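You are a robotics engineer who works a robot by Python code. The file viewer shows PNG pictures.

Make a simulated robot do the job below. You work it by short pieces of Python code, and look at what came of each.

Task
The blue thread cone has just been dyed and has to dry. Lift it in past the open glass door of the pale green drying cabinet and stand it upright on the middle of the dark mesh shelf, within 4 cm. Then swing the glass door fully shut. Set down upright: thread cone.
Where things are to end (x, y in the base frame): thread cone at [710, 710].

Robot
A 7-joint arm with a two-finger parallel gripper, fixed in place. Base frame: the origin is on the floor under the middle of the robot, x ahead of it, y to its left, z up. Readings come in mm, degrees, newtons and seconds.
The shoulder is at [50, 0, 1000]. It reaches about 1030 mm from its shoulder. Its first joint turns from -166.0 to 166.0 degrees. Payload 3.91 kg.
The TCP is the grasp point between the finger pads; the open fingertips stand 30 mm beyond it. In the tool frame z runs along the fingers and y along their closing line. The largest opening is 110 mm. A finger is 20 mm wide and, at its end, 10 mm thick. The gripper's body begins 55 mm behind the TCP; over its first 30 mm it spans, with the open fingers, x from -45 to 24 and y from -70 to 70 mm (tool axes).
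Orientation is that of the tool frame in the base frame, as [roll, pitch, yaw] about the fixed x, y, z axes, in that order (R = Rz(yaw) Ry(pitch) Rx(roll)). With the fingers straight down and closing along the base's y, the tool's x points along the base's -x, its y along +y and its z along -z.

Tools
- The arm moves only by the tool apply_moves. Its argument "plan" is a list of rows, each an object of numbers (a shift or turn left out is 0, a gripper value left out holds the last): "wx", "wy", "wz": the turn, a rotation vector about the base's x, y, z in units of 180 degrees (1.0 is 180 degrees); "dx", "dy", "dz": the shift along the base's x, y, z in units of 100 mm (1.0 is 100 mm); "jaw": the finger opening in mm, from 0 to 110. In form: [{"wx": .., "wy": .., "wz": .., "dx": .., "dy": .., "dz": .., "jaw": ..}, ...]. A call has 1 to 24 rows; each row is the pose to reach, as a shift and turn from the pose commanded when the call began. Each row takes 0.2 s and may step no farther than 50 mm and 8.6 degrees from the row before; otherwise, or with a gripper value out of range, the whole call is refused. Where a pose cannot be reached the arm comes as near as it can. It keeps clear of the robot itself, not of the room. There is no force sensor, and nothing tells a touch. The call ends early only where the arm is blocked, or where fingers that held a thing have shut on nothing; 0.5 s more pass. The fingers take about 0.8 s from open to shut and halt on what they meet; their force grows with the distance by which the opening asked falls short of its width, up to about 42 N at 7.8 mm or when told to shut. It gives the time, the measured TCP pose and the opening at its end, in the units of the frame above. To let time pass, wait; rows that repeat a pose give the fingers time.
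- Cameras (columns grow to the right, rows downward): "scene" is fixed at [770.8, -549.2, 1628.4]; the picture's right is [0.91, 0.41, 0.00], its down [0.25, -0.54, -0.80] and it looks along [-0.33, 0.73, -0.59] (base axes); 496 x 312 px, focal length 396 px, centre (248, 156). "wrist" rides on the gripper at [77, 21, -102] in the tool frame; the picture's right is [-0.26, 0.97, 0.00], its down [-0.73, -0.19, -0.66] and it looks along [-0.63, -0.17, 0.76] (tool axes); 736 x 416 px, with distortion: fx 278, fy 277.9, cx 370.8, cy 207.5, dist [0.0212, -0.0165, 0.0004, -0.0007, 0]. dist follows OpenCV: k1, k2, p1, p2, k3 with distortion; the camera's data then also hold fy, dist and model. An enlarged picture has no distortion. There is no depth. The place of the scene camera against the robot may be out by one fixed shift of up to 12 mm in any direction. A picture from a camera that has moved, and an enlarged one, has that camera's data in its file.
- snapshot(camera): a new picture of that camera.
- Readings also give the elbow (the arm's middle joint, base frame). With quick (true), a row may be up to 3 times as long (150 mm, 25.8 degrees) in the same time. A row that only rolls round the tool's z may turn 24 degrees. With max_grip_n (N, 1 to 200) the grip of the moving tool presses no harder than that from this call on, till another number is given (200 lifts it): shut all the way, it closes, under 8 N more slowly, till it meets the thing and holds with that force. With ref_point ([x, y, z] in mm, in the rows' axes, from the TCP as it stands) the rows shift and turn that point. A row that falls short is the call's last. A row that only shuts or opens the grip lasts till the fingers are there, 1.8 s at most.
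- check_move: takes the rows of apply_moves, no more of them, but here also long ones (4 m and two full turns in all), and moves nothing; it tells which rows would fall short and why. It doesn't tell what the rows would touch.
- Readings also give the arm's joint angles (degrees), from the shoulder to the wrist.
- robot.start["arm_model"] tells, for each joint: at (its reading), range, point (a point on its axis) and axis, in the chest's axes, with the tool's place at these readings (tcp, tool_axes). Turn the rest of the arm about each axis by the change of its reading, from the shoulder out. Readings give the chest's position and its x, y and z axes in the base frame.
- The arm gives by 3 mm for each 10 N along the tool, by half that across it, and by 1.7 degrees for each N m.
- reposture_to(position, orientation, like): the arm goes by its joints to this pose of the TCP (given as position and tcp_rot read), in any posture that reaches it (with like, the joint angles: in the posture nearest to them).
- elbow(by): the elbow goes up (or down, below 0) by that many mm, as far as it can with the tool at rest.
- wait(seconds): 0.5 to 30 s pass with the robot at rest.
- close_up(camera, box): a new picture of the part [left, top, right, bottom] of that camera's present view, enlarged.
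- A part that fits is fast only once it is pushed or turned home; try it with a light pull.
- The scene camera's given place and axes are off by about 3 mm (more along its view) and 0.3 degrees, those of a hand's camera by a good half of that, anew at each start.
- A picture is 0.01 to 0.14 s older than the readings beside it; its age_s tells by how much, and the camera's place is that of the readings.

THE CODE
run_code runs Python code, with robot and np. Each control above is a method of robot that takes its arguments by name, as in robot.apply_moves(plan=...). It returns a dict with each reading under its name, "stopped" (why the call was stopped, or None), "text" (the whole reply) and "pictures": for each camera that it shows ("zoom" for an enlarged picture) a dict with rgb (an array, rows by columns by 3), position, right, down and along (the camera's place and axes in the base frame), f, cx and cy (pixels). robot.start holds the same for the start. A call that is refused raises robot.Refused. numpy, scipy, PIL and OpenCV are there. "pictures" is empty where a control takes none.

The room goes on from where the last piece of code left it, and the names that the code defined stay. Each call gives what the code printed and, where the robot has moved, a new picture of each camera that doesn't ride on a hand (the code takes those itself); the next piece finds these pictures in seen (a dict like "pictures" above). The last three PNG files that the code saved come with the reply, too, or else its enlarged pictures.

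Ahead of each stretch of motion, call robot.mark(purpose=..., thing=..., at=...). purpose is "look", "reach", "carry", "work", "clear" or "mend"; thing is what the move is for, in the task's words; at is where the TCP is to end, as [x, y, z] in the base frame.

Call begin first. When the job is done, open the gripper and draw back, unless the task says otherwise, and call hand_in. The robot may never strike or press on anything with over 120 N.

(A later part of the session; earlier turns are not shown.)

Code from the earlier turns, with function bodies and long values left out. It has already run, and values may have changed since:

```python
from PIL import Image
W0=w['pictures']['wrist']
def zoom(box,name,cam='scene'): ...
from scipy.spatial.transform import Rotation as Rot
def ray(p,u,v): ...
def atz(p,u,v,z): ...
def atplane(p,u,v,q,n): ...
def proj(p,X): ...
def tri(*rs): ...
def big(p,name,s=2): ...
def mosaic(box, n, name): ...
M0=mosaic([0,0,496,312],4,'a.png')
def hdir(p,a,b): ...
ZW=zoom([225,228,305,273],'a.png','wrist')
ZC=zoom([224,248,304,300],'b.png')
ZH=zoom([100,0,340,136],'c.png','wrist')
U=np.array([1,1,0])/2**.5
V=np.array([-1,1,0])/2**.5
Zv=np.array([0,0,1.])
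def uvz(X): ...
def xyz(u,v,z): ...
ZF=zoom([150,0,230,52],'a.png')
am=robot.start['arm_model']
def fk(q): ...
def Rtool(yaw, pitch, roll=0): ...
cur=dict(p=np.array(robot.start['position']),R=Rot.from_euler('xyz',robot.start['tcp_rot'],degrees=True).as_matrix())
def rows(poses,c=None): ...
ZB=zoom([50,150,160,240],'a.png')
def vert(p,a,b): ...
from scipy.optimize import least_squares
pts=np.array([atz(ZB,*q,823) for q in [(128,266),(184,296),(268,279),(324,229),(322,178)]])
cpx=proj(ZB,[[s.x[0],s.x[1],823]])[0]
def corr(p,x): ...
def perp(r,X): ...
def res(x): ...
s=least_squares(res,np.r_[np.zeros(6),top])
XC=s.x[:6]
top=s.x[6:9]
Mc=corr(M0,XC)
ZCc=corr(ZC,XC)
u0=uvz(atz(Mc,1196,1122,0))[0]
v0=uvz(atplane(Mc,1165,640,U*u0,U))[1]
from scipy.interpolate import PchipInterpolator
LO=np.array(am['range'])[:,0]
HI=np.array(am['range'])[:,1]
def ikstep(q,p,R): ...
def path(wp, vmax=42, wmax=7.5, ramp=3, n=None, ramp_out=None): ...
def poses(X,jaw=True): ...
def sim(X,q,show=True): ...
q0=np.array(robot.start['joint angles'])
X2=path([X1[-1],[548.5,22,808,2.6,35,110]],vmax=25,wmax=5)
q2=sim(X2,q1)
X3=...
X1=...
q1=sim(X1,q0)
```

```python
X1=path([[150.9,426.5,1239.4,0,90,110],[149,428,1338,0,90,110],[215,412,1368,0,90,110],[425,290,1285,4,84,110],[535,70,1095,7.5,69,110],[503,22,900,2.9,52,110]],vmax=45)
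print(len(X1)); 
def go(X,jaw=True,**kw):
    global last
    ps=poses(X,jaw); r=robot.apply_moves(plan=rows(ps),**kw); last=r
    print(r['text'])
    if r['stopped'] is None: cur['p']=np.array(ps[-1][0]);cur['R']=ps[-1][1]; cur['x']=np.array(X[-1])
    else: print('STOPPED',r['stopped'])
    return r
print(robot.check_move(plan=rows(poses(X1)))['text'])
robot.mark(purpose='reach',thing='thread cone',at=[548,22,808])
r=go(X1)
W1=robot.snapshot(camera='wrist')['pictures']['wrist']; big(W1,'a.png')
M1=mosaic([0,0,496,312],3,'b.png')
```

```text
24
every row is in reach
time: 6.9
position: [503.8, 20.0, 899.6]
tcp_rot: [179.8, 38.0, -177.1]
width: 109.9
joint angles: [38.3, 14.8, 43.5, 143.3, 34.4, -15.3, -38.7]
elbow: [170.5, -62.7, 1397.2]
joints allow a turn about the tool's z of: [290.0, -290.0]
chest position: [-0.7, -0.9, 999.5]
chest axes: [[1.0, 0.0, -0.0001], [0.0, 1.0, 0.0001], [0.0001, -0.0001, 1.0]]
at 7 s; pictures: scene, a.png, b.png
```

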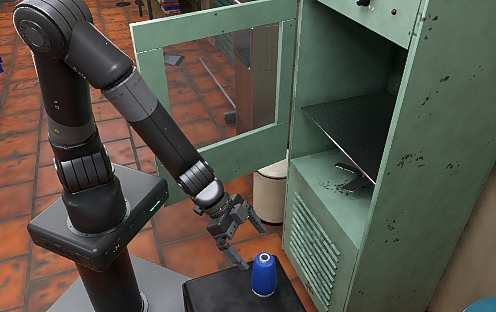

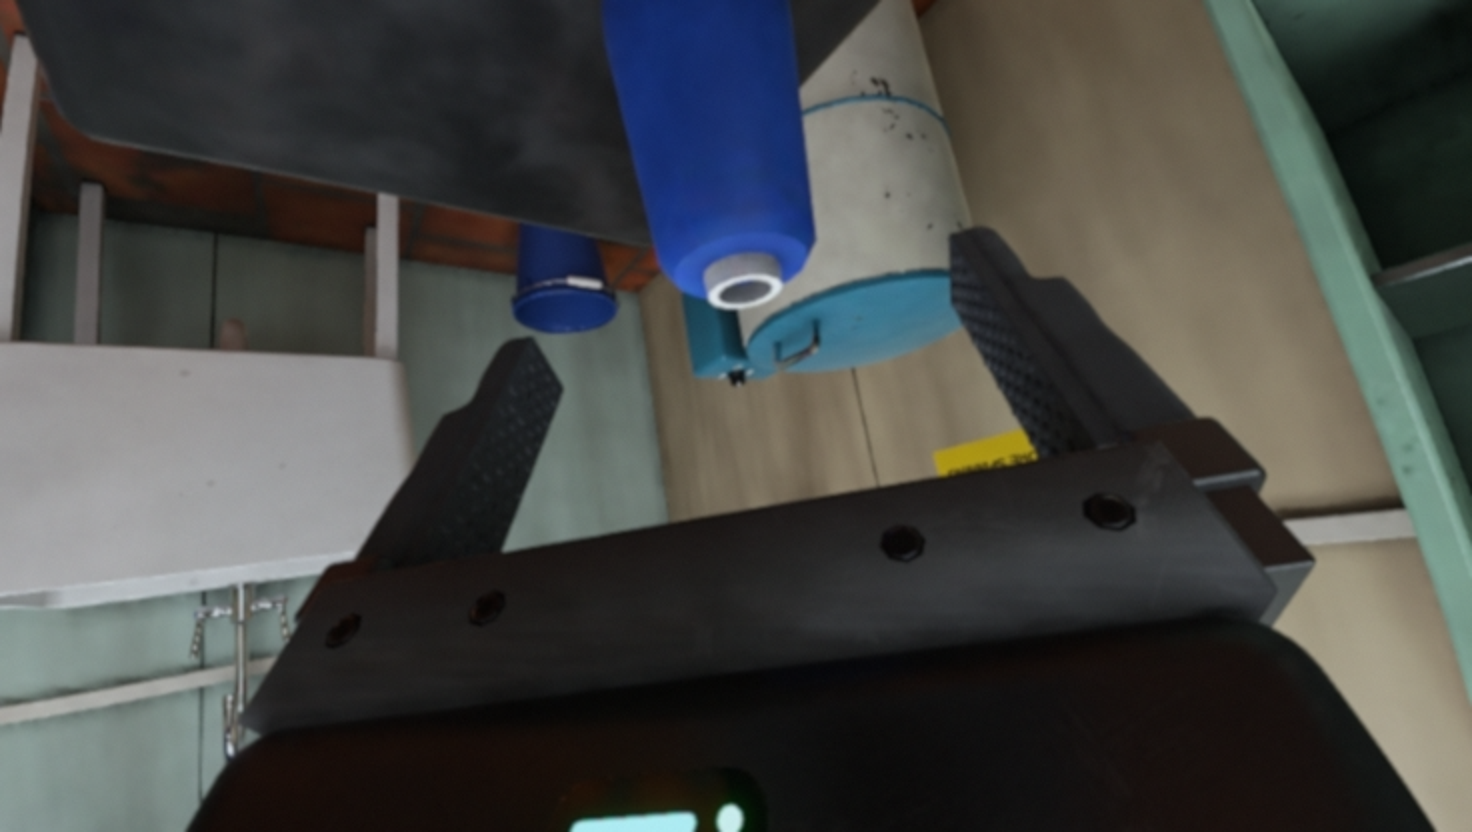

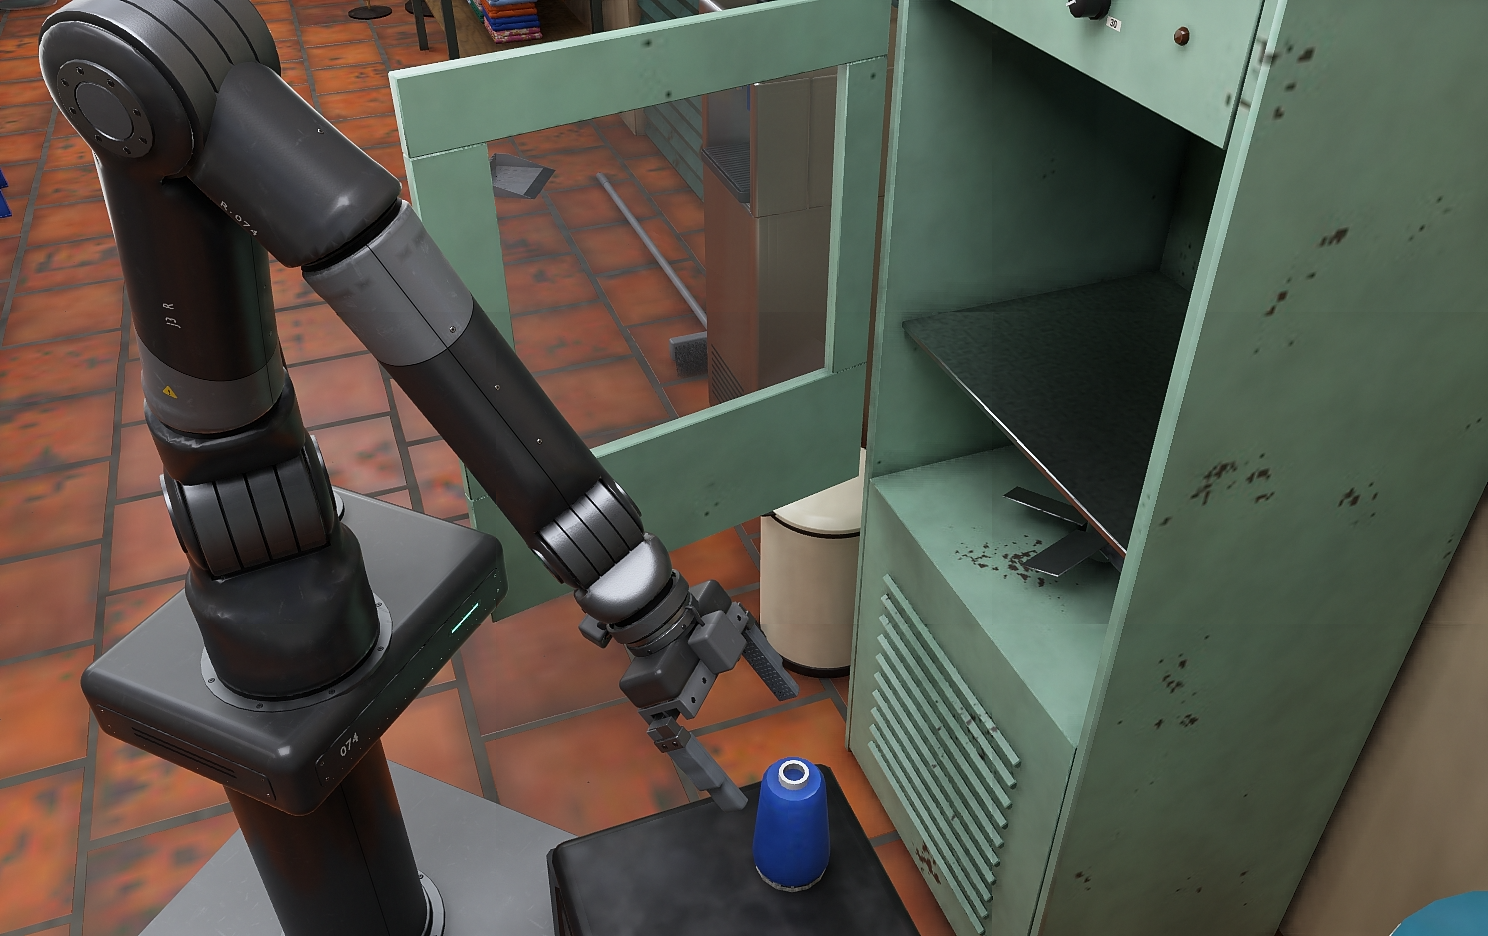

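```python
ZW1=zoom([260,60,470,180],'a.png','wrist')
ZS1=zoom([195,195,305,300],'b.png')
Rm=Rot.from_euler('xyz',last['tcp_rot'],degrees=True).as_matrix(); pm=np.array(last['position'])
tips=np.array([pm+Rm@np.array(t) for t in [(-10,-55,30),(-10,-65,30),(10,-65,30),(-10,55,30),(10,55,30)]])
print(proj(corr(ZS1,XC),tips))
print(tri(ray(W1,372,145),ray(ZCc,252,56)), tri(ray(W1,372,145),ray(ZW,338,206)))
print('stand corner',tri(ray(W1,327,123),ray(ZW,492,261)))
```

```text
3.48 times; it has an f, cx and cy of its own (416, 736, 3) 967.1 387.7 511.3
2.97 times; it has an f, cx and cy of its own (312, 496, 3) 1175.9 242.1 -115.9
[[246.1 212.1]
 [241.3 222.2]
 [222.4 226. ]
 [293.7 111.1]
 [275.8 116. ]]
(array([547.7,  23.3, 856.7]), [0.3, 0.3]) (array([550.7,  22. , 856.6]), [1.5, 1.5])
stand corner (array([709.2, -43.2, 739.7]), [0.3, 0.3])
at 7 s; pictures: a.png, b.png
```

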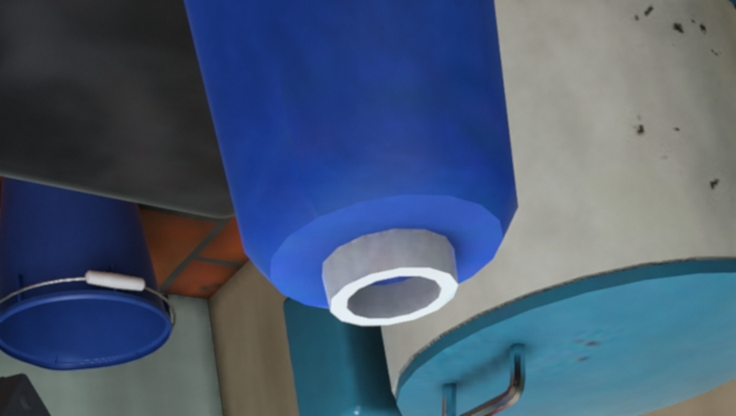

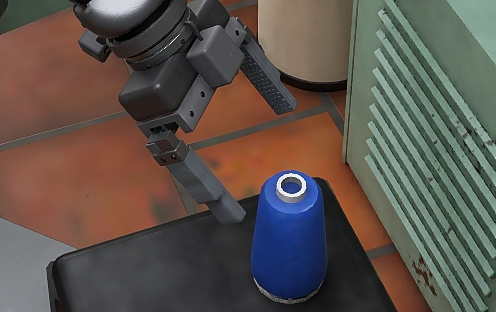

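```python
X2=path([cur['x'],[548,24,808,2.8,35,88]],vmax=25,wmax=5)
X2=np.vstack([X2,np.r_[X2[-1][:5],0]])
print(robot.check_move(plan=rows(poses(X2)))['text'])
robot.mark(purpose='reach',thing='thread cone',at=[548,24,808])
r=go(X2,max_grip_n=28)
W2=robot.snapshot(camera='wrist')['pictures']['wrist']; big(W2,'a.png')
ZS2=zoom([195,215,305,310],'b.png')
GR=dict(r)
```

```text
every row is in reach
time: 10.3
position: [546.3, 23.1, 809.7]
tcp_rot: [179.6, 54.9, -177.3]
width: 57.1
joint angles: [36.6, 44.2, 41.5, 142.6, 12.2, -54.8, -33.6]
elbow: [319.0, -167.1, 1281.6]
joints allow a turn about the tool's z of: [290.0, -290.0]
chest position: [-0.7, -0.8, 999.5]
chest axes: [[1.0, 0.0, 0.0], [0.0, 1.0, 0.0], [0.0, 0.0, 1.0]]
3.28 times; it has an f, cx and cy of its own (312, 496, 3) 1299.7 241.4 -193.8
at 10 s; pictures: scene, a.png, b.png
```

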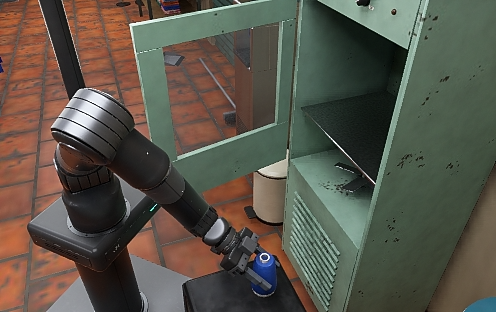

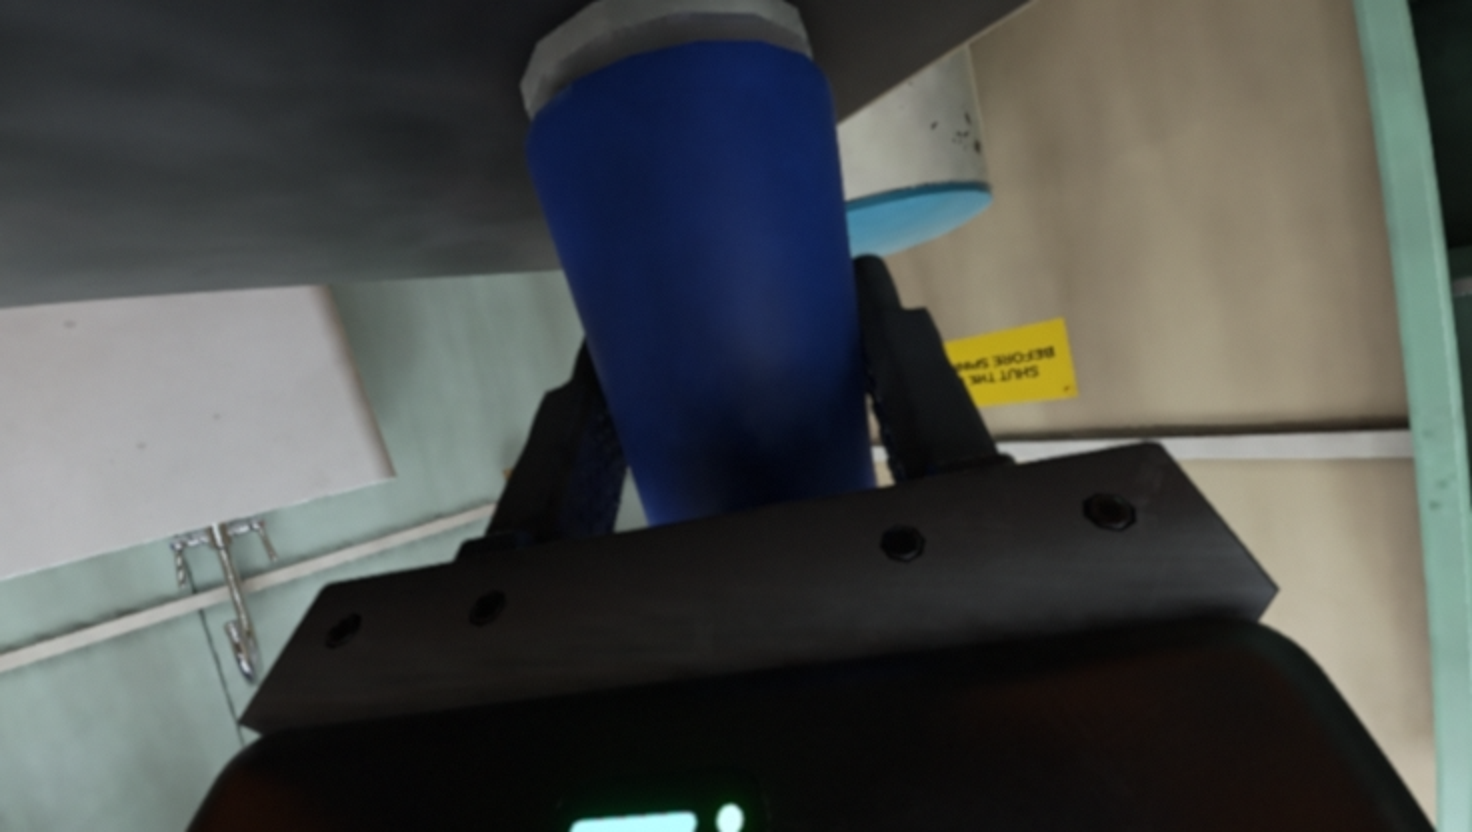

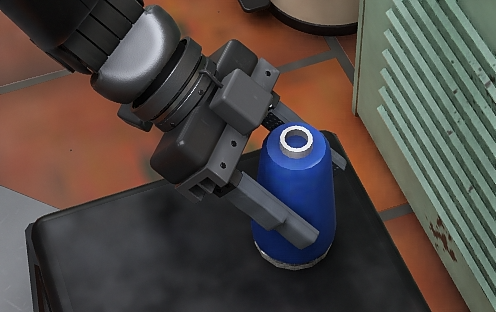

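```python
X3=path([cur['x'],[552,26,865,3,35,0],[525,250,955,27.5,35,0],[*xyz(690,-12,968),47,35,0]],vmax=40)
print(len(X3),robot.check_move(plan=rows(poses(np.vstack([X3,[*xyz(1005,-2,950),47,35,0]]),False)))['text'])
robot.mark(purpose='carry',thing='thread cone',at=[710,710,929])
r=go(X3,jaw=False)
W3=robot.snapshot(camera='wrist')['pictures']['wrist']; big(W3,'a.png')
M3=mosaic([0,0,496,312],3,'b.png')
```

```text
16 every row is in reach
time: 13.9
position: [495.4, 479.1, 967.9]
tcp_rot: [-180.0, 54.8, -133.2]
width: 57.1
joint angles: [-8.4, 31.4, 47.5, 117.4, 43.6, -24.0, -57.5]
elbow: [283.6, 64.5, 1345.2]
joints allow a turn about the tool's z of: [310.0, -310.0]
chest position: [-0.6, -0.7, 999.5]
chest axes: [[1.0, 0.0, -0.0001], [0.0, 1.0, -0.0001], [0.0001, 0.0001, 1.0]]
at 14 s; pictures: scene, a.png, b.png
```

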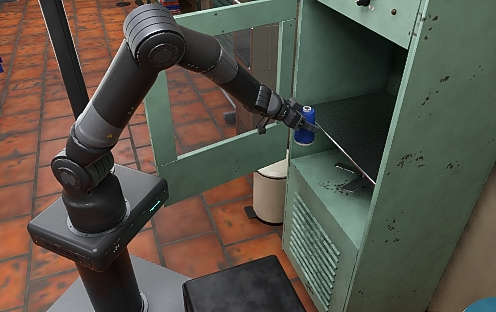

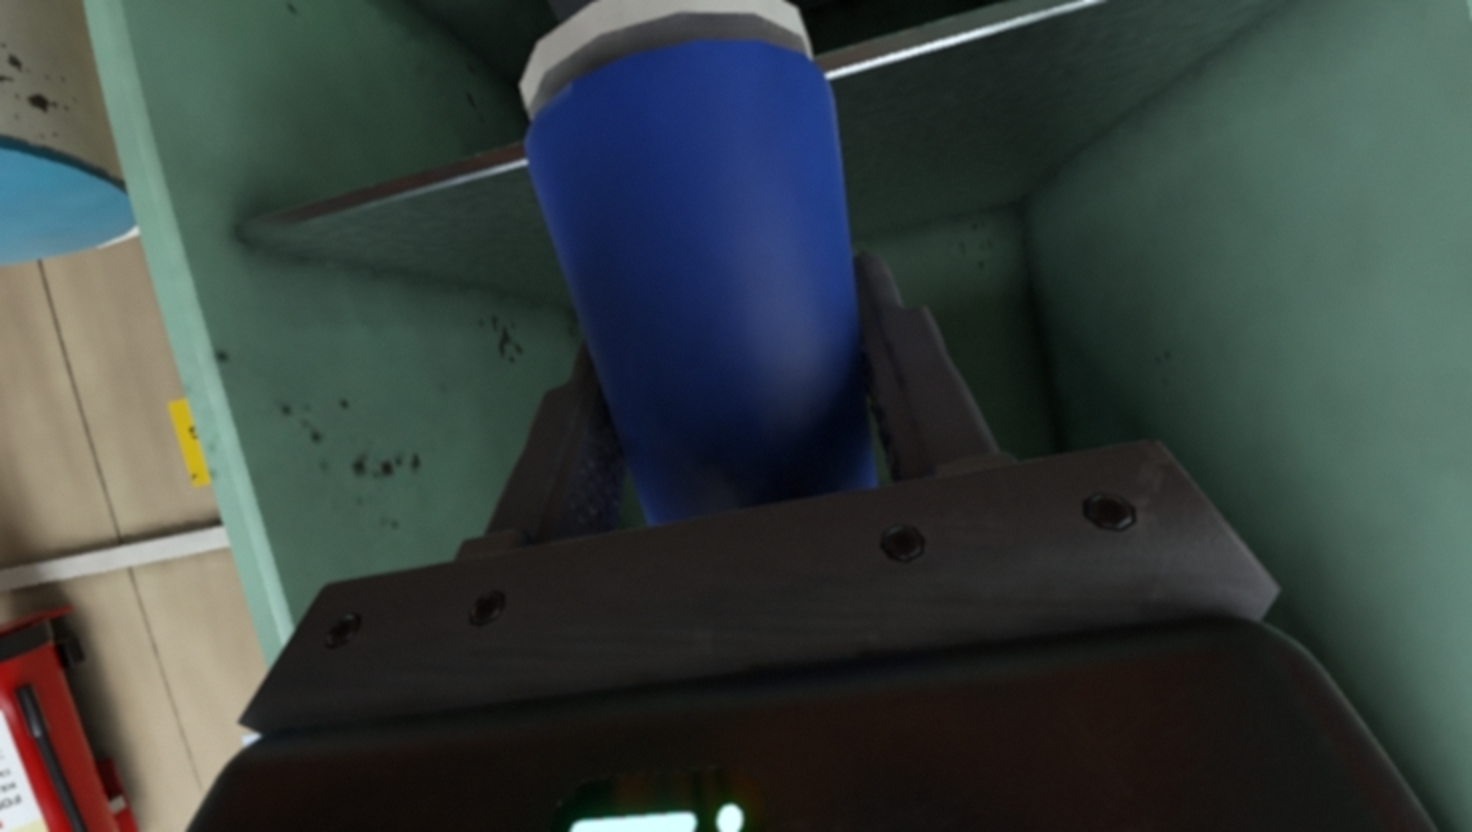

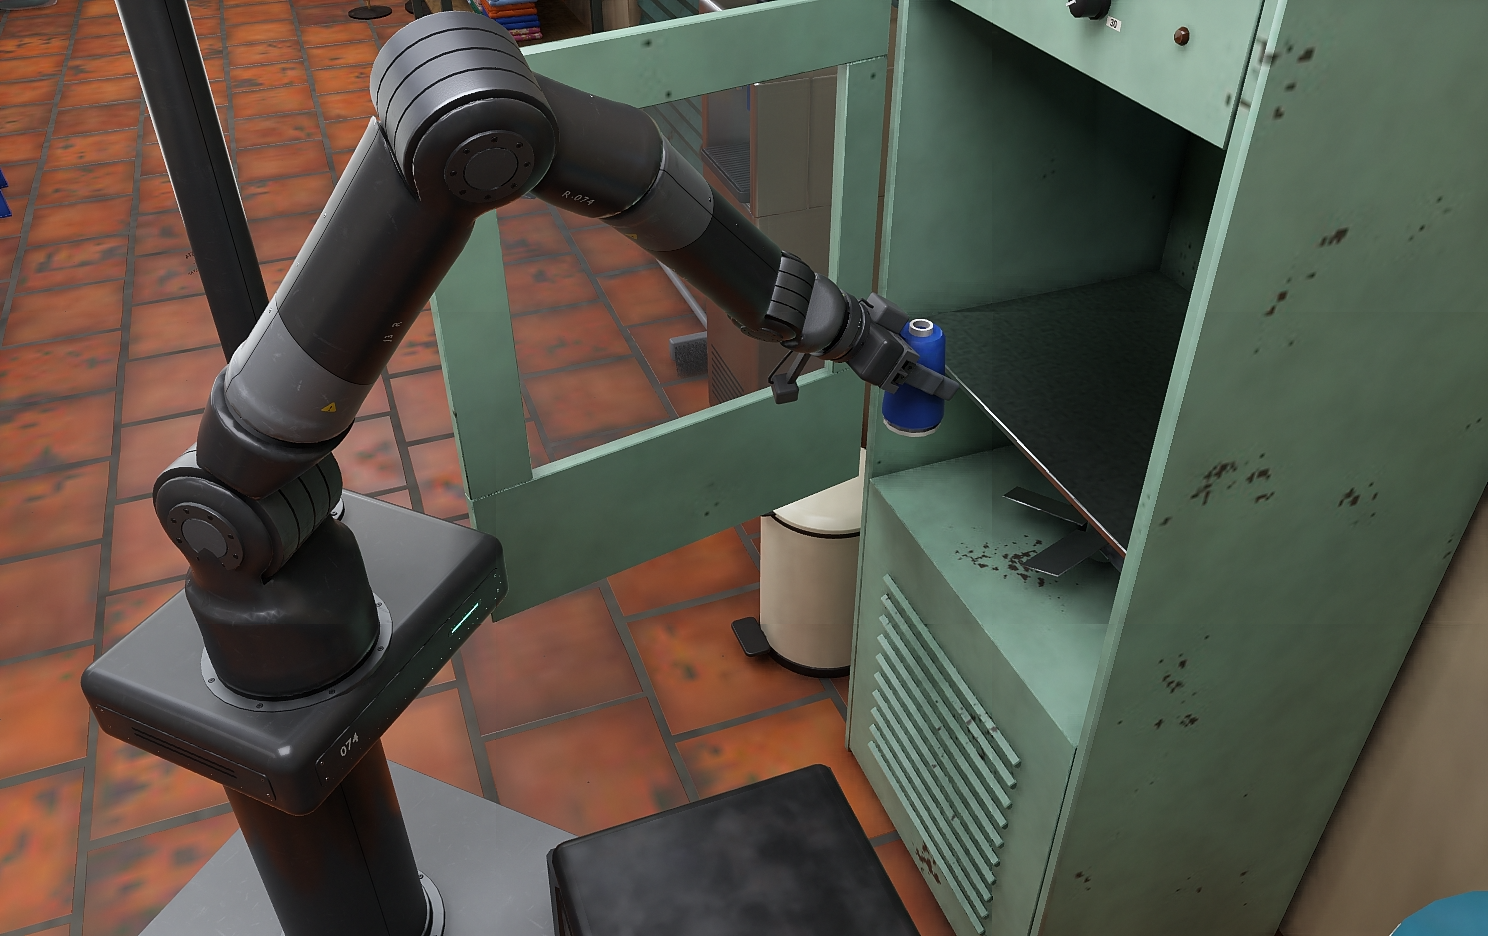

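```python
def pl(p,a,b):
    o,d1=ray(p,*a);o,d2=ray(p,*b);n=np.cross(d1,d2);return o,n/np.linalg.norm(n)
o,n=pl(Mc,(1275,503),(1450,686))
for q in [(830,76),(1100,1),(525,163),(400,198),(243,240)]: print(uvz(atplane(W3,q[0]/2,q[1]/2,o,n)))
X,e=tri(ray(Mc,1545,361),ray(W3,1022/2,203/2));print('back left',uvz(X),e)
def gam(p,name,g=0.55):
    Image.fromarray((255*(p['rgb']/255.)**g).astype(np.uint8)).resize((p['rgb'].shape[1]*2,p['rgb'].shape[0]*2),Image.BICUBIC).save(name)
ZS3=zoom([270,85,390,160],'a.png'); gam(ZS3,'a.png')
ZW3=zoom([390,0,660,150],'b.png','wrist'); gam(ZW3,'b.png')
ZW3b=zoom([40,30,310,180],'c.png','wrist'); gam(ZW3b,'c.png')
def tp(r): return np.array(r['position']),Rot.from_euler('xyz',r['tcp_rot'],degrees=True).as_matrix()
pg,Rg=tp(GR); ctop=Rg.T@(np.array([547.7,23.3,856.7])-pg); cbase=Rg.T@(np.array([547.7,23.3,737])-pg)
pm,Rm=tp(last); print(2*proj(corr(ZS3,XC),[pm+Rm@ctop,pm+Rm@cbase]))
```

```text
[817.   38.7 850.8]
[817.4 148.  851. ]
[ 815.3 -102.3  851.7]
[ 814.7 -166.1  852. ]
[ 815.5 -253.7  850.4]
back left [1215.8  260.4  852.7] [3.2, 3.2]
4.13 times; it has an f, cx and cy of its own (312, 496, 3) 1635.7 -90.9 294.5
2.68 times; it has an f, cx and cy of its own (416, 736, 3) 745.9 -51.5 567.3
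2.67 times; it has an f, cx and cy of its own (416, 736, 3) 741.3 896.7 485.7
[[308.7 197.8]
 [282.5 465.4]]
at 14 s; pictures: a.png, b.png, c.png
```

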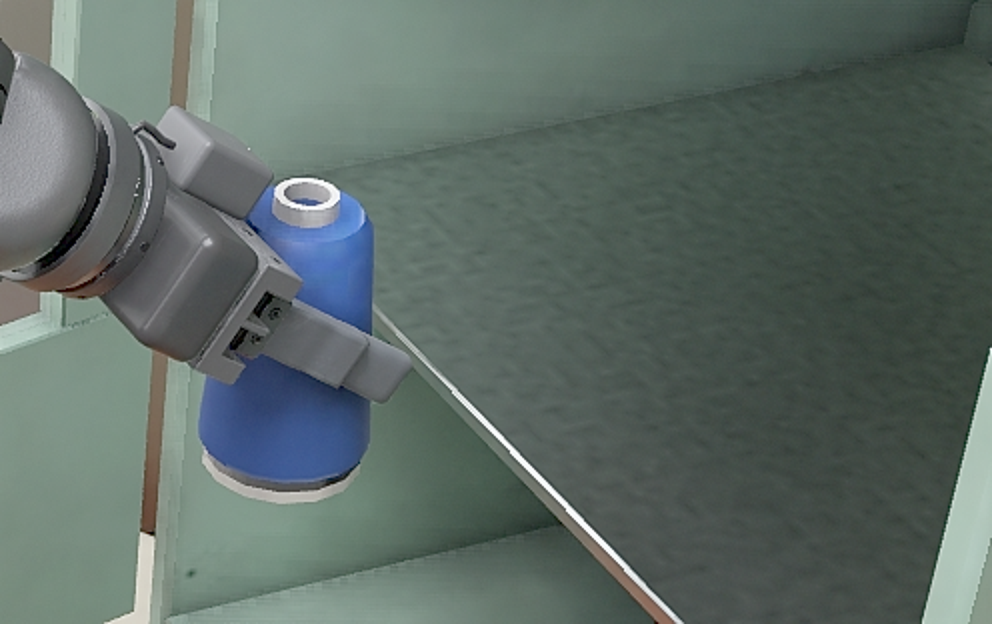

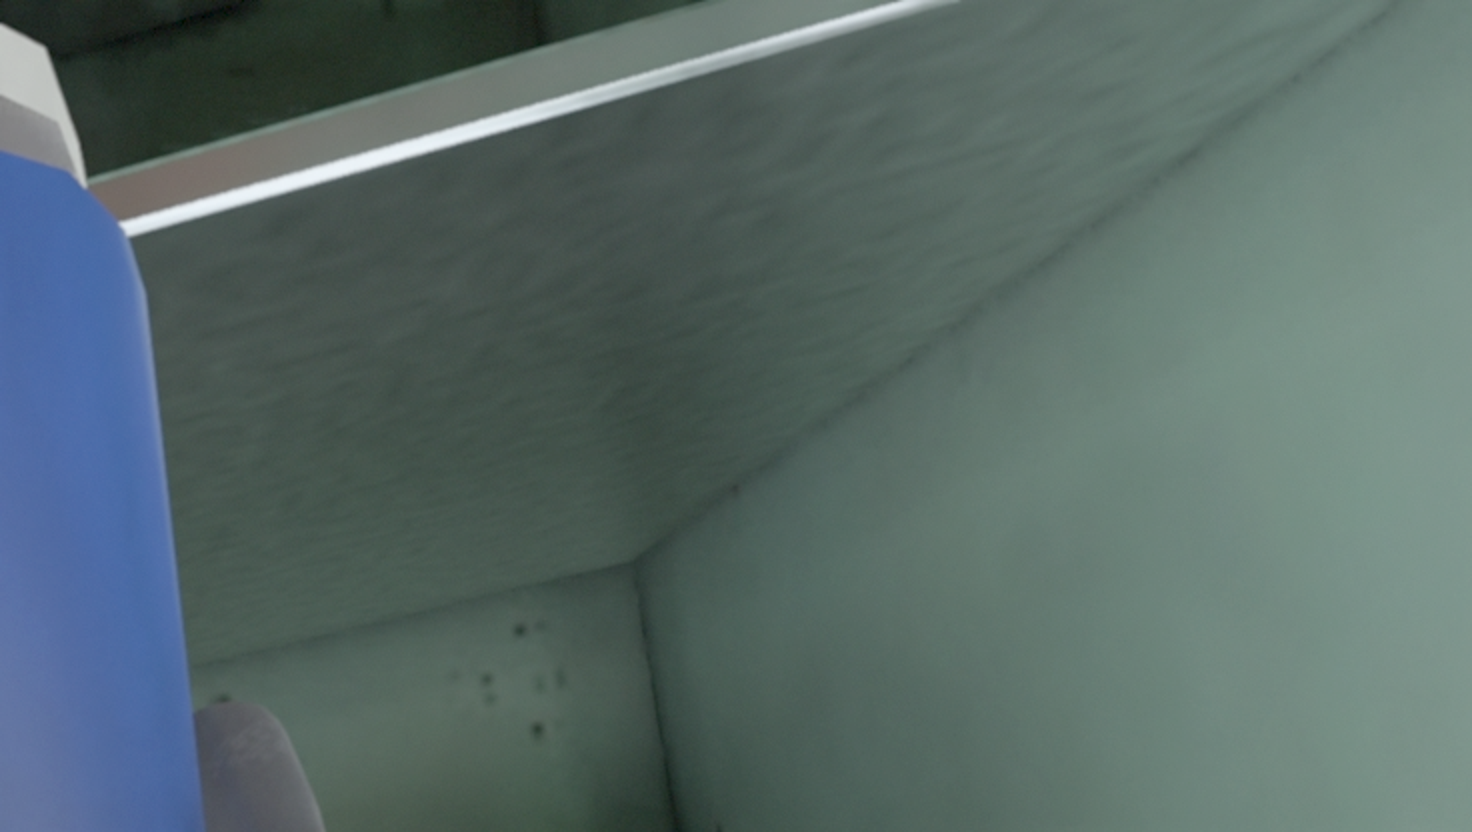

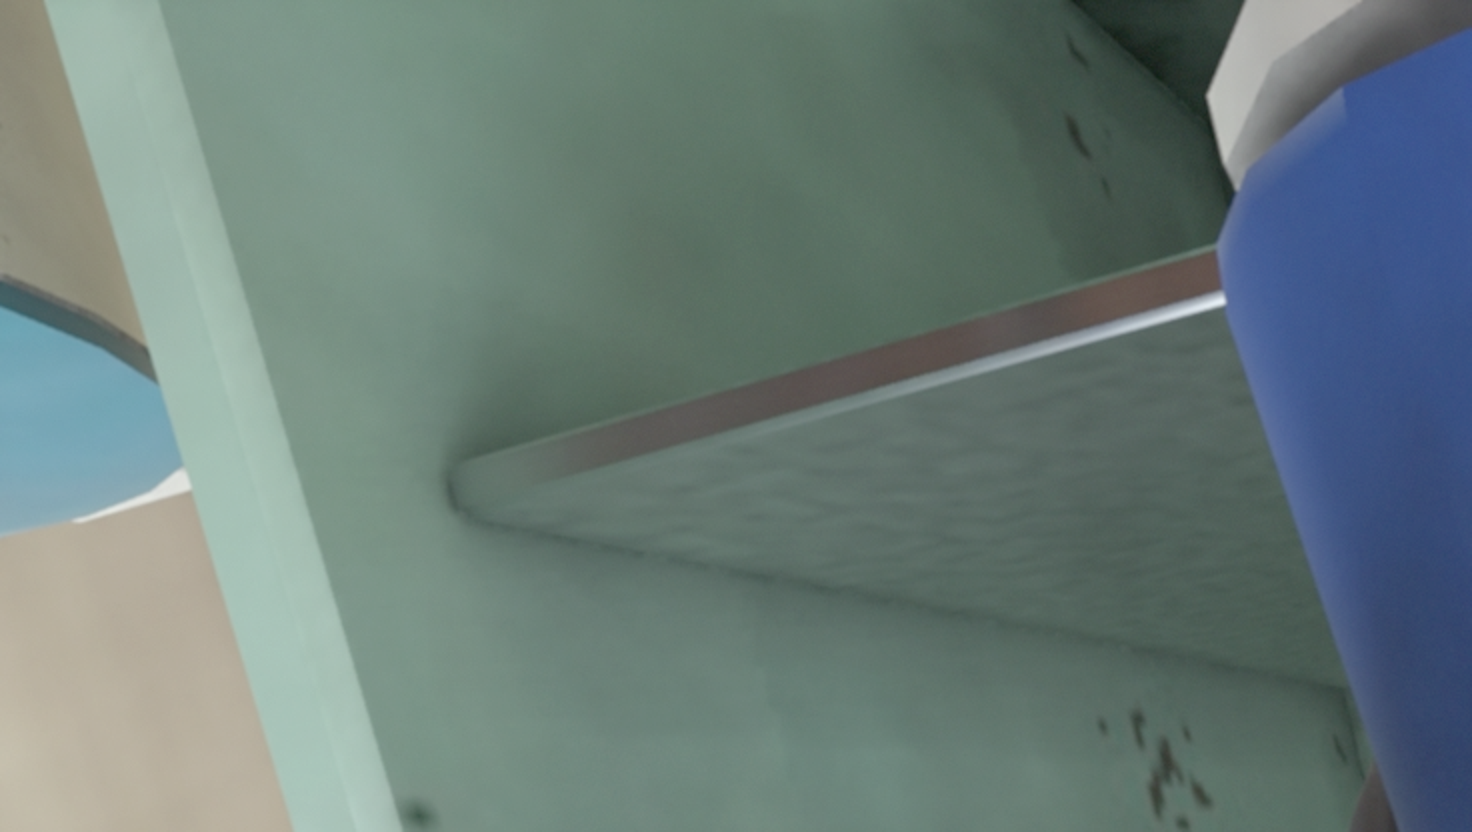

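```python
o,n=pl(corr(ZS3,XC),(455/2,392/2),(678/2,620/2))
for p,q in [(ZW3,(130,232)),(ZW3,(900,10)),(ZW3b,(1222,300)),(ZW3b,(850,402))]: print(uvz(atplane(p,q[0]/2,q[1]/2,o,n)))
X,e=tri(ray(corr(ZS3,XC),964/2,45/2),ray(ZW3,635/2,560/2));print('back left',uvz(X),e)
print([uvz(atz(p,q[0]/2,q[1]/2,851.5)) for p,q in [(ZW3,(635,560)),(ZW3,(1400,0)),(ZW3b,(460,513)),(ZW3b,(1343,690))]])
for z in (733,735,737,739,741):
    print(z,[round(np.linalg.norm(atz(W2,q[0]/2,q[1]/2,z)[:2]-[547.7,23.3]),1) for q in [(520,88),(535,45),(596,2),(795,9)]])
X4=path([cur['x'],[*xyz(900,-4,962),47,35,0],[*xyz(998,1,950),47,35,0],[*xyz(1008,1,935),47,35,0],[*xyz(1008,1,924),47,35,0]],vmax=35,ramp_out=6)
print(X4);print(robot.check_move(plan=rows(poses(X4,False)))['text'])
sim(X4,last['joint angles']);
```

```text
[817.8  38.2 850.7]
[817.7 154.4 850.3]
[ 819.3 -103.4  849.6]
[ 820.7 -178.   848.4]
back left [1218.5  259.5  850.1] [0.6, 0.6]
[array([1213. ,  257.8,  851.5]), array([861.7, 256.8, 851.5]), array([ 813.7, -255. ,  851.5]), array([1219.3, -260.2,  851.5])]
733 [np.float64(31.9), np.float64(26.8), np.float64(22.8), np.float64(30.6)]
735 [np.float64(31.1), np.float64(27.9), np.float64(25.5), np.float64(30.7)]
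737 [np.float64(30.8), np.float64(29.4), np.float64(28.4), np.float64(31.2)]
739 [np.float64(30.9), np.float64(31.2), np.float64(31.2), np.float64(32.0)]
741 [np.float64(31.4), np.float64(33.2), np.float64(34.1), np.float64(33.3)]
[[503.8 487.3 968.   47.   35.    0. ]
 [518.5 503.  967.8  47.   35.    0. ]
 [540.6 526.6 967.3  47.   35.    0. ]
 [562.6 550.2 966.6  47.   35.    0. ]
 [584.5 573.9 965.5  47.   35.    0. ]
 [606.3 597.7 964.3  47.   35.    0. ]
 [628.1 621.4 962.8  47.   35.    0. ]
 [649.8 645.3 961.2  47.   35.    0. ]
 [671.3 669.4 959.   47.   35.    0. ]
 [689.1 689.3 955.8  47.   35.    0. ]
 [703.3 704.7 950.9  47.   35.    0. ]
 [711.2 712.6 940.   47.   35.    0. ]
 [712.1 713.5 929.4  47.   35.    0. ]
 [712.1 713.5 924.   47.   35.    0. ]]
every row is in reach
[503.8 487.3 968.   47.   35.    0. ] [-10.  32.  46. 115.  44. -23. -59.] elbow uvz [ 254. -156. 1340.] 0.0
[518.5 503.  967.8  47.   35.    0. ] [-12.  34.  44. 111.  47. -22. -62.] elbow uvz [ 267. -151. 1332.] 0.1
[540.6 526.6 967.3  47.   35.    0. ] [-17.  36.  40. 106.  51. -20. -66.] elbow uvz [ 287. -143. 1320.] 0.0
[562.6 550.2 966.6  47.   35.    0. ] [-21.  39.  35.  99.  56. -18. -71.] elbow uvz [ 306. -130. 1308.] 0.1
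[584.5 573.9 965.5  47.   35.    0. ] [-26.  41.  30.  93.  63. -15. -77.] elbow uvz [ 325. -114. 1295.] 0.1
[606.3 597.7 964.3  47.   35.    0. ] [-32.  43.  23.  86.  74. -11. -85.] elbow uvz [ 344.  -92. 1281.] 0.2
[628.1 621.4 962.8  47.   35.    0. ] [ -35.   47.   20.   78.   94.  -10. -105.] elbow uvz [ 363.  -82. 1260.] 0.1
[649.8 645.3 961.2  47.   35.    0. ] [ -32.   53.   28.   70.  103.  -15. -120.] elbow uvz [ 385.  -98. 1226.] 0.0
[671.3 669.4 959.   47.   35.    0. ] [ -31.   59.   34.   60.  108.  -20. -132.] elbow uvz [ 406. -105. 1187.] 0.0
[689.1 689.3 955.8  47.   35.    0. ] [ -32.   65.   39.   50.  111.  -24. -141.] elbow uvz [ 423. -100. 1150.] 0.1
[703.3 704.7 950.9  47.   35.    0. ] [ -34.   70.   43.   40.  114.  -27. -149.] elbow uvz [ 437.  -88. 1114.] 0.1
[711.2 712.6 940.   47.   35.    0. ] [ -35.   74.   45.   34.  115.  -29. -154.] elbow uvz [ 445.  -76. 1089.] 0.1
[712.1 713.5 929.4  47.   35.    0. ] [ -36.   75.   45.   34.  115.  -28. -154.] elbow uvz [ 446.  -75. 1083.] 0.1
[712.1 713.5 924.   47.   35.    0. ] [ -36.   75.   45.   34.  115.  -28. -154.] elbow uvz [ 446.  -75. 1081.] 0.1
at 14 s; pictures: scene
```

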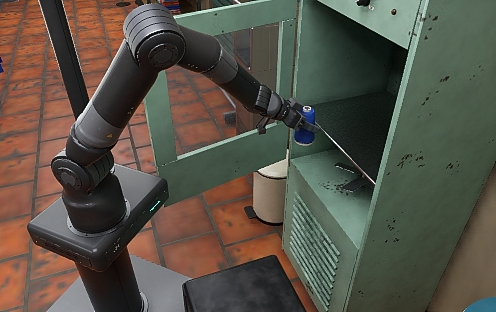

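```python
X4=path([cur['x'],[*xyz(900,-4,960),47,35,0],[*xyz(998,0,948),47,35,0],[*xyz(1008,0,933),47,35,0],[*xyz(1008,0,921),47,35,0]],vmax=35,ramp_out=7)
print(robot.check_move(plan=rows(poses(X4,False)))['text'])
robot.mark(purpose='carry',thing='thread cone',at=[713,713,921])
r=go(X4,jaw=False)
W4=robot.snapshot(camera='wrist')['pictures']['wrist']; gam(W4,'a.png')
ZS4=zoom([310,75,420,150],'b.png'); gam(ZS4,'b.png')
pm,Rm=tp(last); print(2*proj(corr(ZS4,XC),[pm+Rm@ctop,pm+Rm@cbase]))
```

```text
every row is in reach
time: 17.2
position: [713.0, 712.7, 921.0]
tcp_rot: [-179.8, 55.0, -132.9]
width: 57.1
joint angles: [-34.9, 74.8, 44.9, 35.4, 112.9, -27.0, -151.8]
elbow: [370.9, 258.5, 1082.9]
joints allow a turn about the tool's z of: [340.0, -20.0]
chest position: [-0.6, -0.7, 999.5]
chest axes: [[1.0, 0.0, -0.0001], [0.0, 1.0, -0.0001], [0.0001, 0.0001, 1.0]]
4.16 times; it has an f, cx and cy of its own (312, 496, 3) 1646.2 -238.7 337.0
[[696.3 226.6]
 [639.1 474.6]]
at 17 s; pictures: scene, a.png, b.png
```

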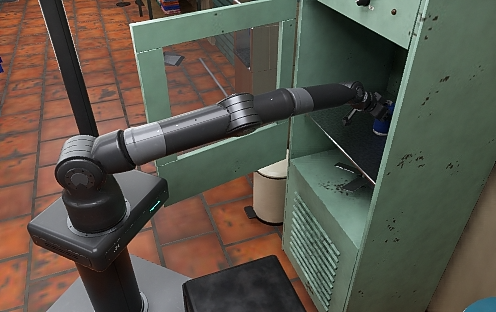

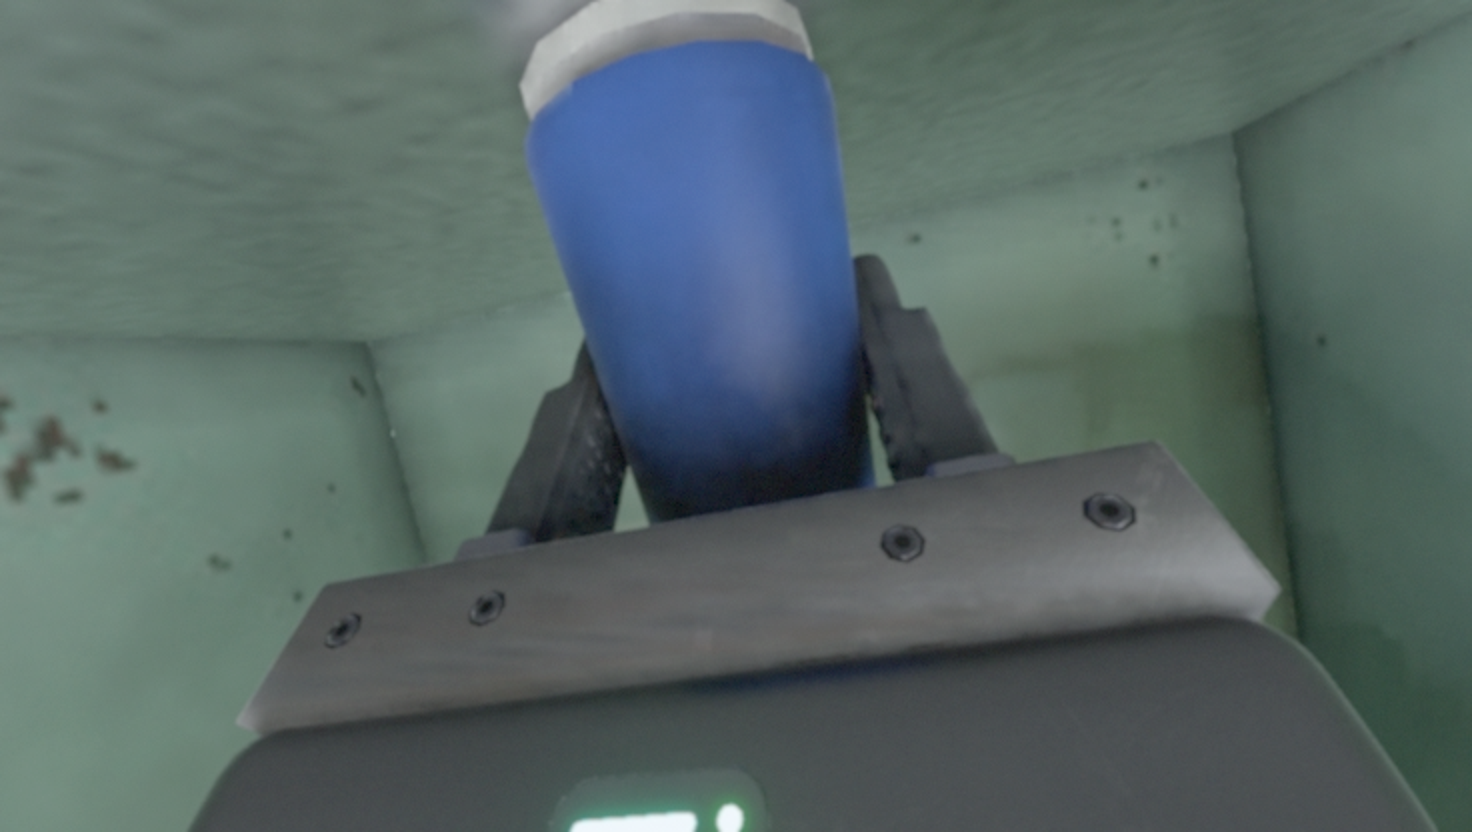

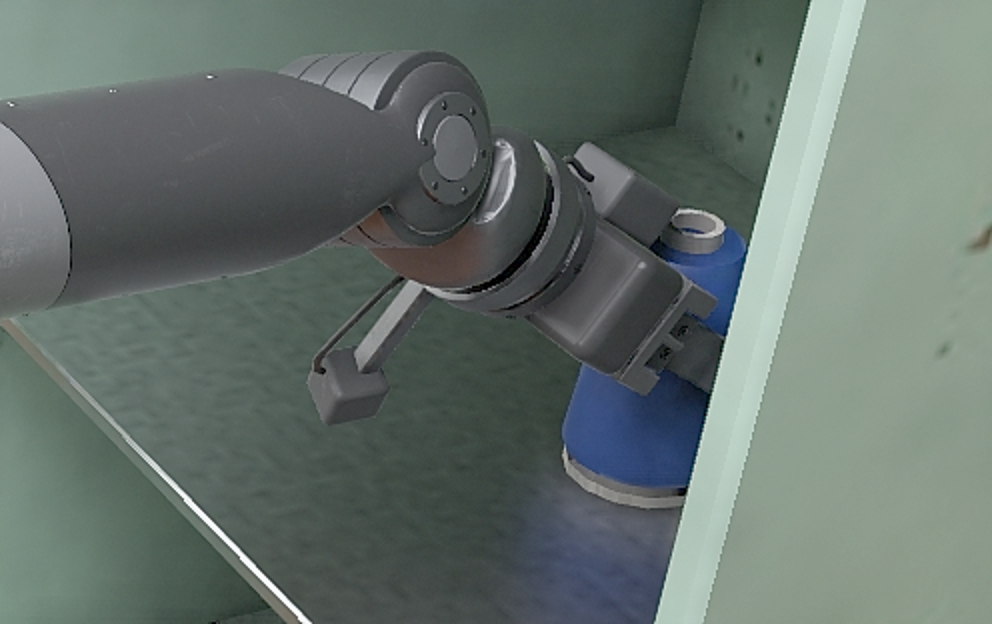

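```python
for a,b in [((ZW3,635/2,560/2),(W4,1233/2,132/2)),((ZW3b,1343/2,690/2),(W4,366/2,342/2))]:
    X,e=tri(ray(*a),ray(*b));print(uvz(X),e)
print(uvz(atplane(W4,1233/2,132/2,U*1217,U)),uvz(atplane(W4,366/2,342/2,U*1217,U)),uvz(atplane(W4,0,337/2,V*-257,V)),uvz(atplane(W4,1470/2,14/2,V*257,V)))
# cabinet front from right wall's front edges
o,n=pl(Mc,(1632,197),(1435,995))
print('right wall inner front edge',[uvz(atplane(ZW3b,q[0]/2,q[1]/2,V*-257,V)) for q in [(160,0),(400,830)]])
print('right wall front edges',[uvz(atplane(ZW3b,q[0]/2,q[1]/2,U*795,U)) for q in [(160,0),(125,0),(48,0)]])
for nm,px in dict(sillL=(1165,640),sillR=(1432,995),lintelR=(1632,197),lintel=(1262,0),Lout=(1152,640),Rin=(1500,738),Rout=(1518,738)).items():
    print(nm,uvz(atplane(Mc,*px,U*795,U)))
for z in (1272,1276,1280):
    A=atz(Mc,525,103,z);B=atz(Mc,1130,0,z);d=(B-A)/np.linalg.norm(B-A);nn=np.cross(Zv,d)
    print(z,uvz(A),uvz(B),np.degrees(np.arctan2(d@U,d@V)),'hinge end',uvz(atplane(Mc,1183,73,A,nn)),uvz(atplane(Mc,1145,637,A,nn)),'bottom',uvz(atplane(Mc,658,828,A,nn)))
    print('   wrist inner',[round((atz(W0,*q,z)-A)@nn,1) for q in [(0,195),(330,260)]],'outer',[round((atz(W0,*q,z)-A)@nn,1) for q in [(0,148),(420,246)]])
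    print('   handle',uvz(atplane(ZH,275,28,A+nn*20,nn)), 'window corner',uvz(atplane(ZH,172,212,A+nn*20,nn)))
ZD=zoom([265,0,345,50],'a.png'); gam(ZD,'a.png',0.8)
ZD2=zoom([375,0,455,60],'b.png'); gam(ZD2,'b.png',0.8)
```

```text
[1218.   259.7  850.8] [0.1, 0.1]
[1208.6 -255.9  852.5] [0.8, 0.8]
[1217.   259.   851.1] [1217.  -262.9  850. ] [1040.8 -257.   851.6] [1096.5  257.   852.4]
right wall inner front edge [array([ 789. , -257. ,  771.2]), array([ 788.3, -257. ,  910.6])]
right wall front edges [array([ 795. , -263.9,  766.2]), array([ 795. , -270.4,  764.3]), array([ 795. , -285. ,  760.2])]
sillL [795.  260.5 595.9]
sillR [ 795.  -250.7  589.7]
lintelR [ 795.  -253.6 1278.3]
lintel [ 795.   183.5 1275.3]
Lout [795.  290.2 574.7]
Rin [ 795.  -255.3  874.6]
Rout [ 795.  -272.4  888.4]
1272 [ 229.5  157.5 1272. ] [ 704.9  231.9 1272. ] 81.11159044505247 hinge end [ 760.2  240.5 1206.4] [760.5 240.6 623.3] bottom [231.3 157.8 605.3]
   wrist inner [np.float64(-12.5), np.float64(-5.8)] outer [np.float64(9.0), np.float64(14.8)]
   handle [ 274.   184.7 1115.1] window corner [ 306.   189.7 1215.7]
1276 [ 228.6  145.1 1276. ] [ 698.6  218.6 1276. ] 81.11159044505246 hinge end [ 753.3  227.1 1211.1] [753.6 227.2 634.7] bottom [230.4 145.4 616.9]
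   wrist inner [np.float64(5.1), np.float64(11.5)] outer [np.float64(25.4), np.float64(30.9)]
   handle [ 255.8  169.6 1071.4] window corner [ 294.   175.5 1191.3]
1280 [ 227.7  132.6 1280. ] [ 692.3  205.3 1280. ] 81.11159044505246 hinge end [ 746.4  213.7 1215.9] [746.7 213.8 646.1] bottom [229.5 132.9 628.5]
   wrist inner [np.float64(22.7), np.float64(28.7)] outer [np.float64(41.7), np.float64(46.9)]
   handle [ 237.7  154.4 1027.7] window corner [ 282.   161.3 1166.9]
6.20 times; it has an f, cx and cy of its own (312, 496, 3) 2453.5 -105.4 967.2
5.20 times; it has an f, cx and cy of its own (312, 496, 3) 2057.8 -620.4 811.2
at 17 s; pictures: a.png, b.png
```

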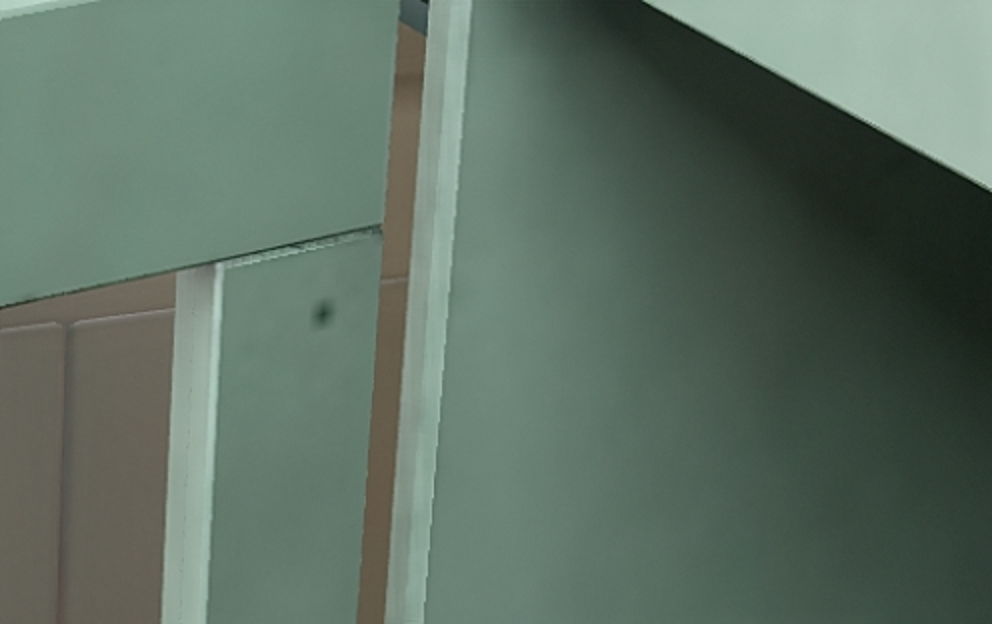

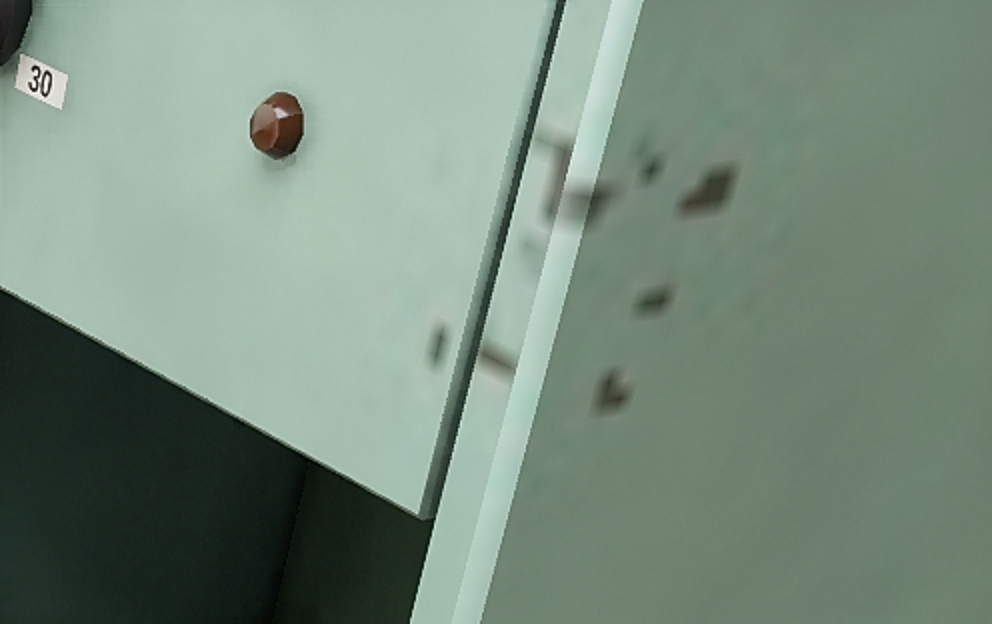

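```python
qn=np.array(last['joint angles'])
def simq(X,q):
    Q=[q];E=0
    prev=None
    for x in X:
        q,e=ikstep(q,x[:3],Rtool(x[3],x[4]));Q.append(q);E=max(E,e)
    return np.array(Q),E
def plan_out(h1,p1,h2,p2,h3):
    Xa=path([[*cur['x'][:5],88],[*xyz(925,-3,945),47+(h1-47)*0.15,35,88],[*xyz(720,0,1030),h1,p1,88]],vmax=42)
    Xb=path([Xa[-1],[*xyz(520,60,1270),h2,p2,30],[*xyz(415,140,1345),h3,88,0],[*xyz(372,225,1340),h3,90,0],[*xyz(362,243,1300),h3,90,0],[*xyz(362,240,1258),h3,90,0]],vmax=42)
    return Xa,Xb
for a in [(47,35,47,65,45),(55,35,58,65,45),(62,35,62,65,45),(68,38,66,65,45),(62,45,55,72,45),(68,45,58,72,45),(72,45,60,72,45)]:
    Xa,Xb=plan_out(*a);Q,E=simq(np.vstack([Xa,Xb]),qn)
    XX=np.vstack([Xa,Xb]); idx=np.unique(np.r_[np.arange(1,len(XX)-8),len(XX)-6,len(XX)-3,len(XX)-1])[-24:]
    print(a,len(Xa),len(Xb),Q[len(Xa)].round(0),Q[-1].round(0),'travel',np.abs(np.diff(Q,axis=0)).sum(0).round(0),'max',np.abs(np.diff(Q,axis=0)).max().round(0),round(E,1),robot.check_move(plan=rows(poses(XX[idx],False)))['text'])
```

```text
(47, 35, 47, 65, 45) 10 18 [-21.  24.  33. 109.  61. -13. -69.] [   1.   17.  104.   91.  163.  -93. -122.] travel [166.  85. 176. 121. 165. 138. 219.] max 30.0 0.2 every row is in reach
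(55, 35, 58, 65, 45) 10 19 [-11.  27.  44. 109.  57.  -9. -74.] [-80.  -2.   5.  91.   0.  90.  40.] travel [100.  87. 128. 121. 133. 149. 196.] max 22.0 0.2 every row is in reach
(62, 35, 62, 65, 45) 10 19 [ -5.  30.  50. 108.  60.  -4. -85.] [-61.  -2.  23.  91.   1.  90.  39.] travel [ 93.  87. 122. 120. 123. 148. 193.] max 18.0 0.2 every row is in reach
(68, 38, 66, 65, 45) 10 19 [   6.   40.   66.  105.  110.  -13. -146.] [   1.   17.  104.   91.  163.  -93. -122.] travel [105.  70. 132. 115.  85. 139. 124.] max 15.0 0.2 every row is in reach
(62, 45, 55, 72, 45) 10 18 [   0.   36.   61.  103.  120.  -20. -149.] [   1.   17.  104.   91.  163.  -93. -122.] travel [101.  67. 113. 107.  82. 127. 123.] max 12.0 0.2 every row is in reach
(68, 45, 58, 72, 45) 10 18 [   5.   42.   69.  102.  121.  -23. -159.] [   1.   17.  104.   91.  163.  -93. -122.] travel [ 98.  66. 108. 105.  76. 127. 117.] max 12.0 0.2 every row is in reach
(72, 45, 60, 72, 45) 10 18 [   7.   46.   73.  101.  122.  -26. -165.] [   1.   17.  104.   91.  163.  -93. -122.] travel [ 97.  69. 106. 104.  73. 126. 117.] max 12.0 0.2 every row is in reach
at 17 s; pictures: scene
```

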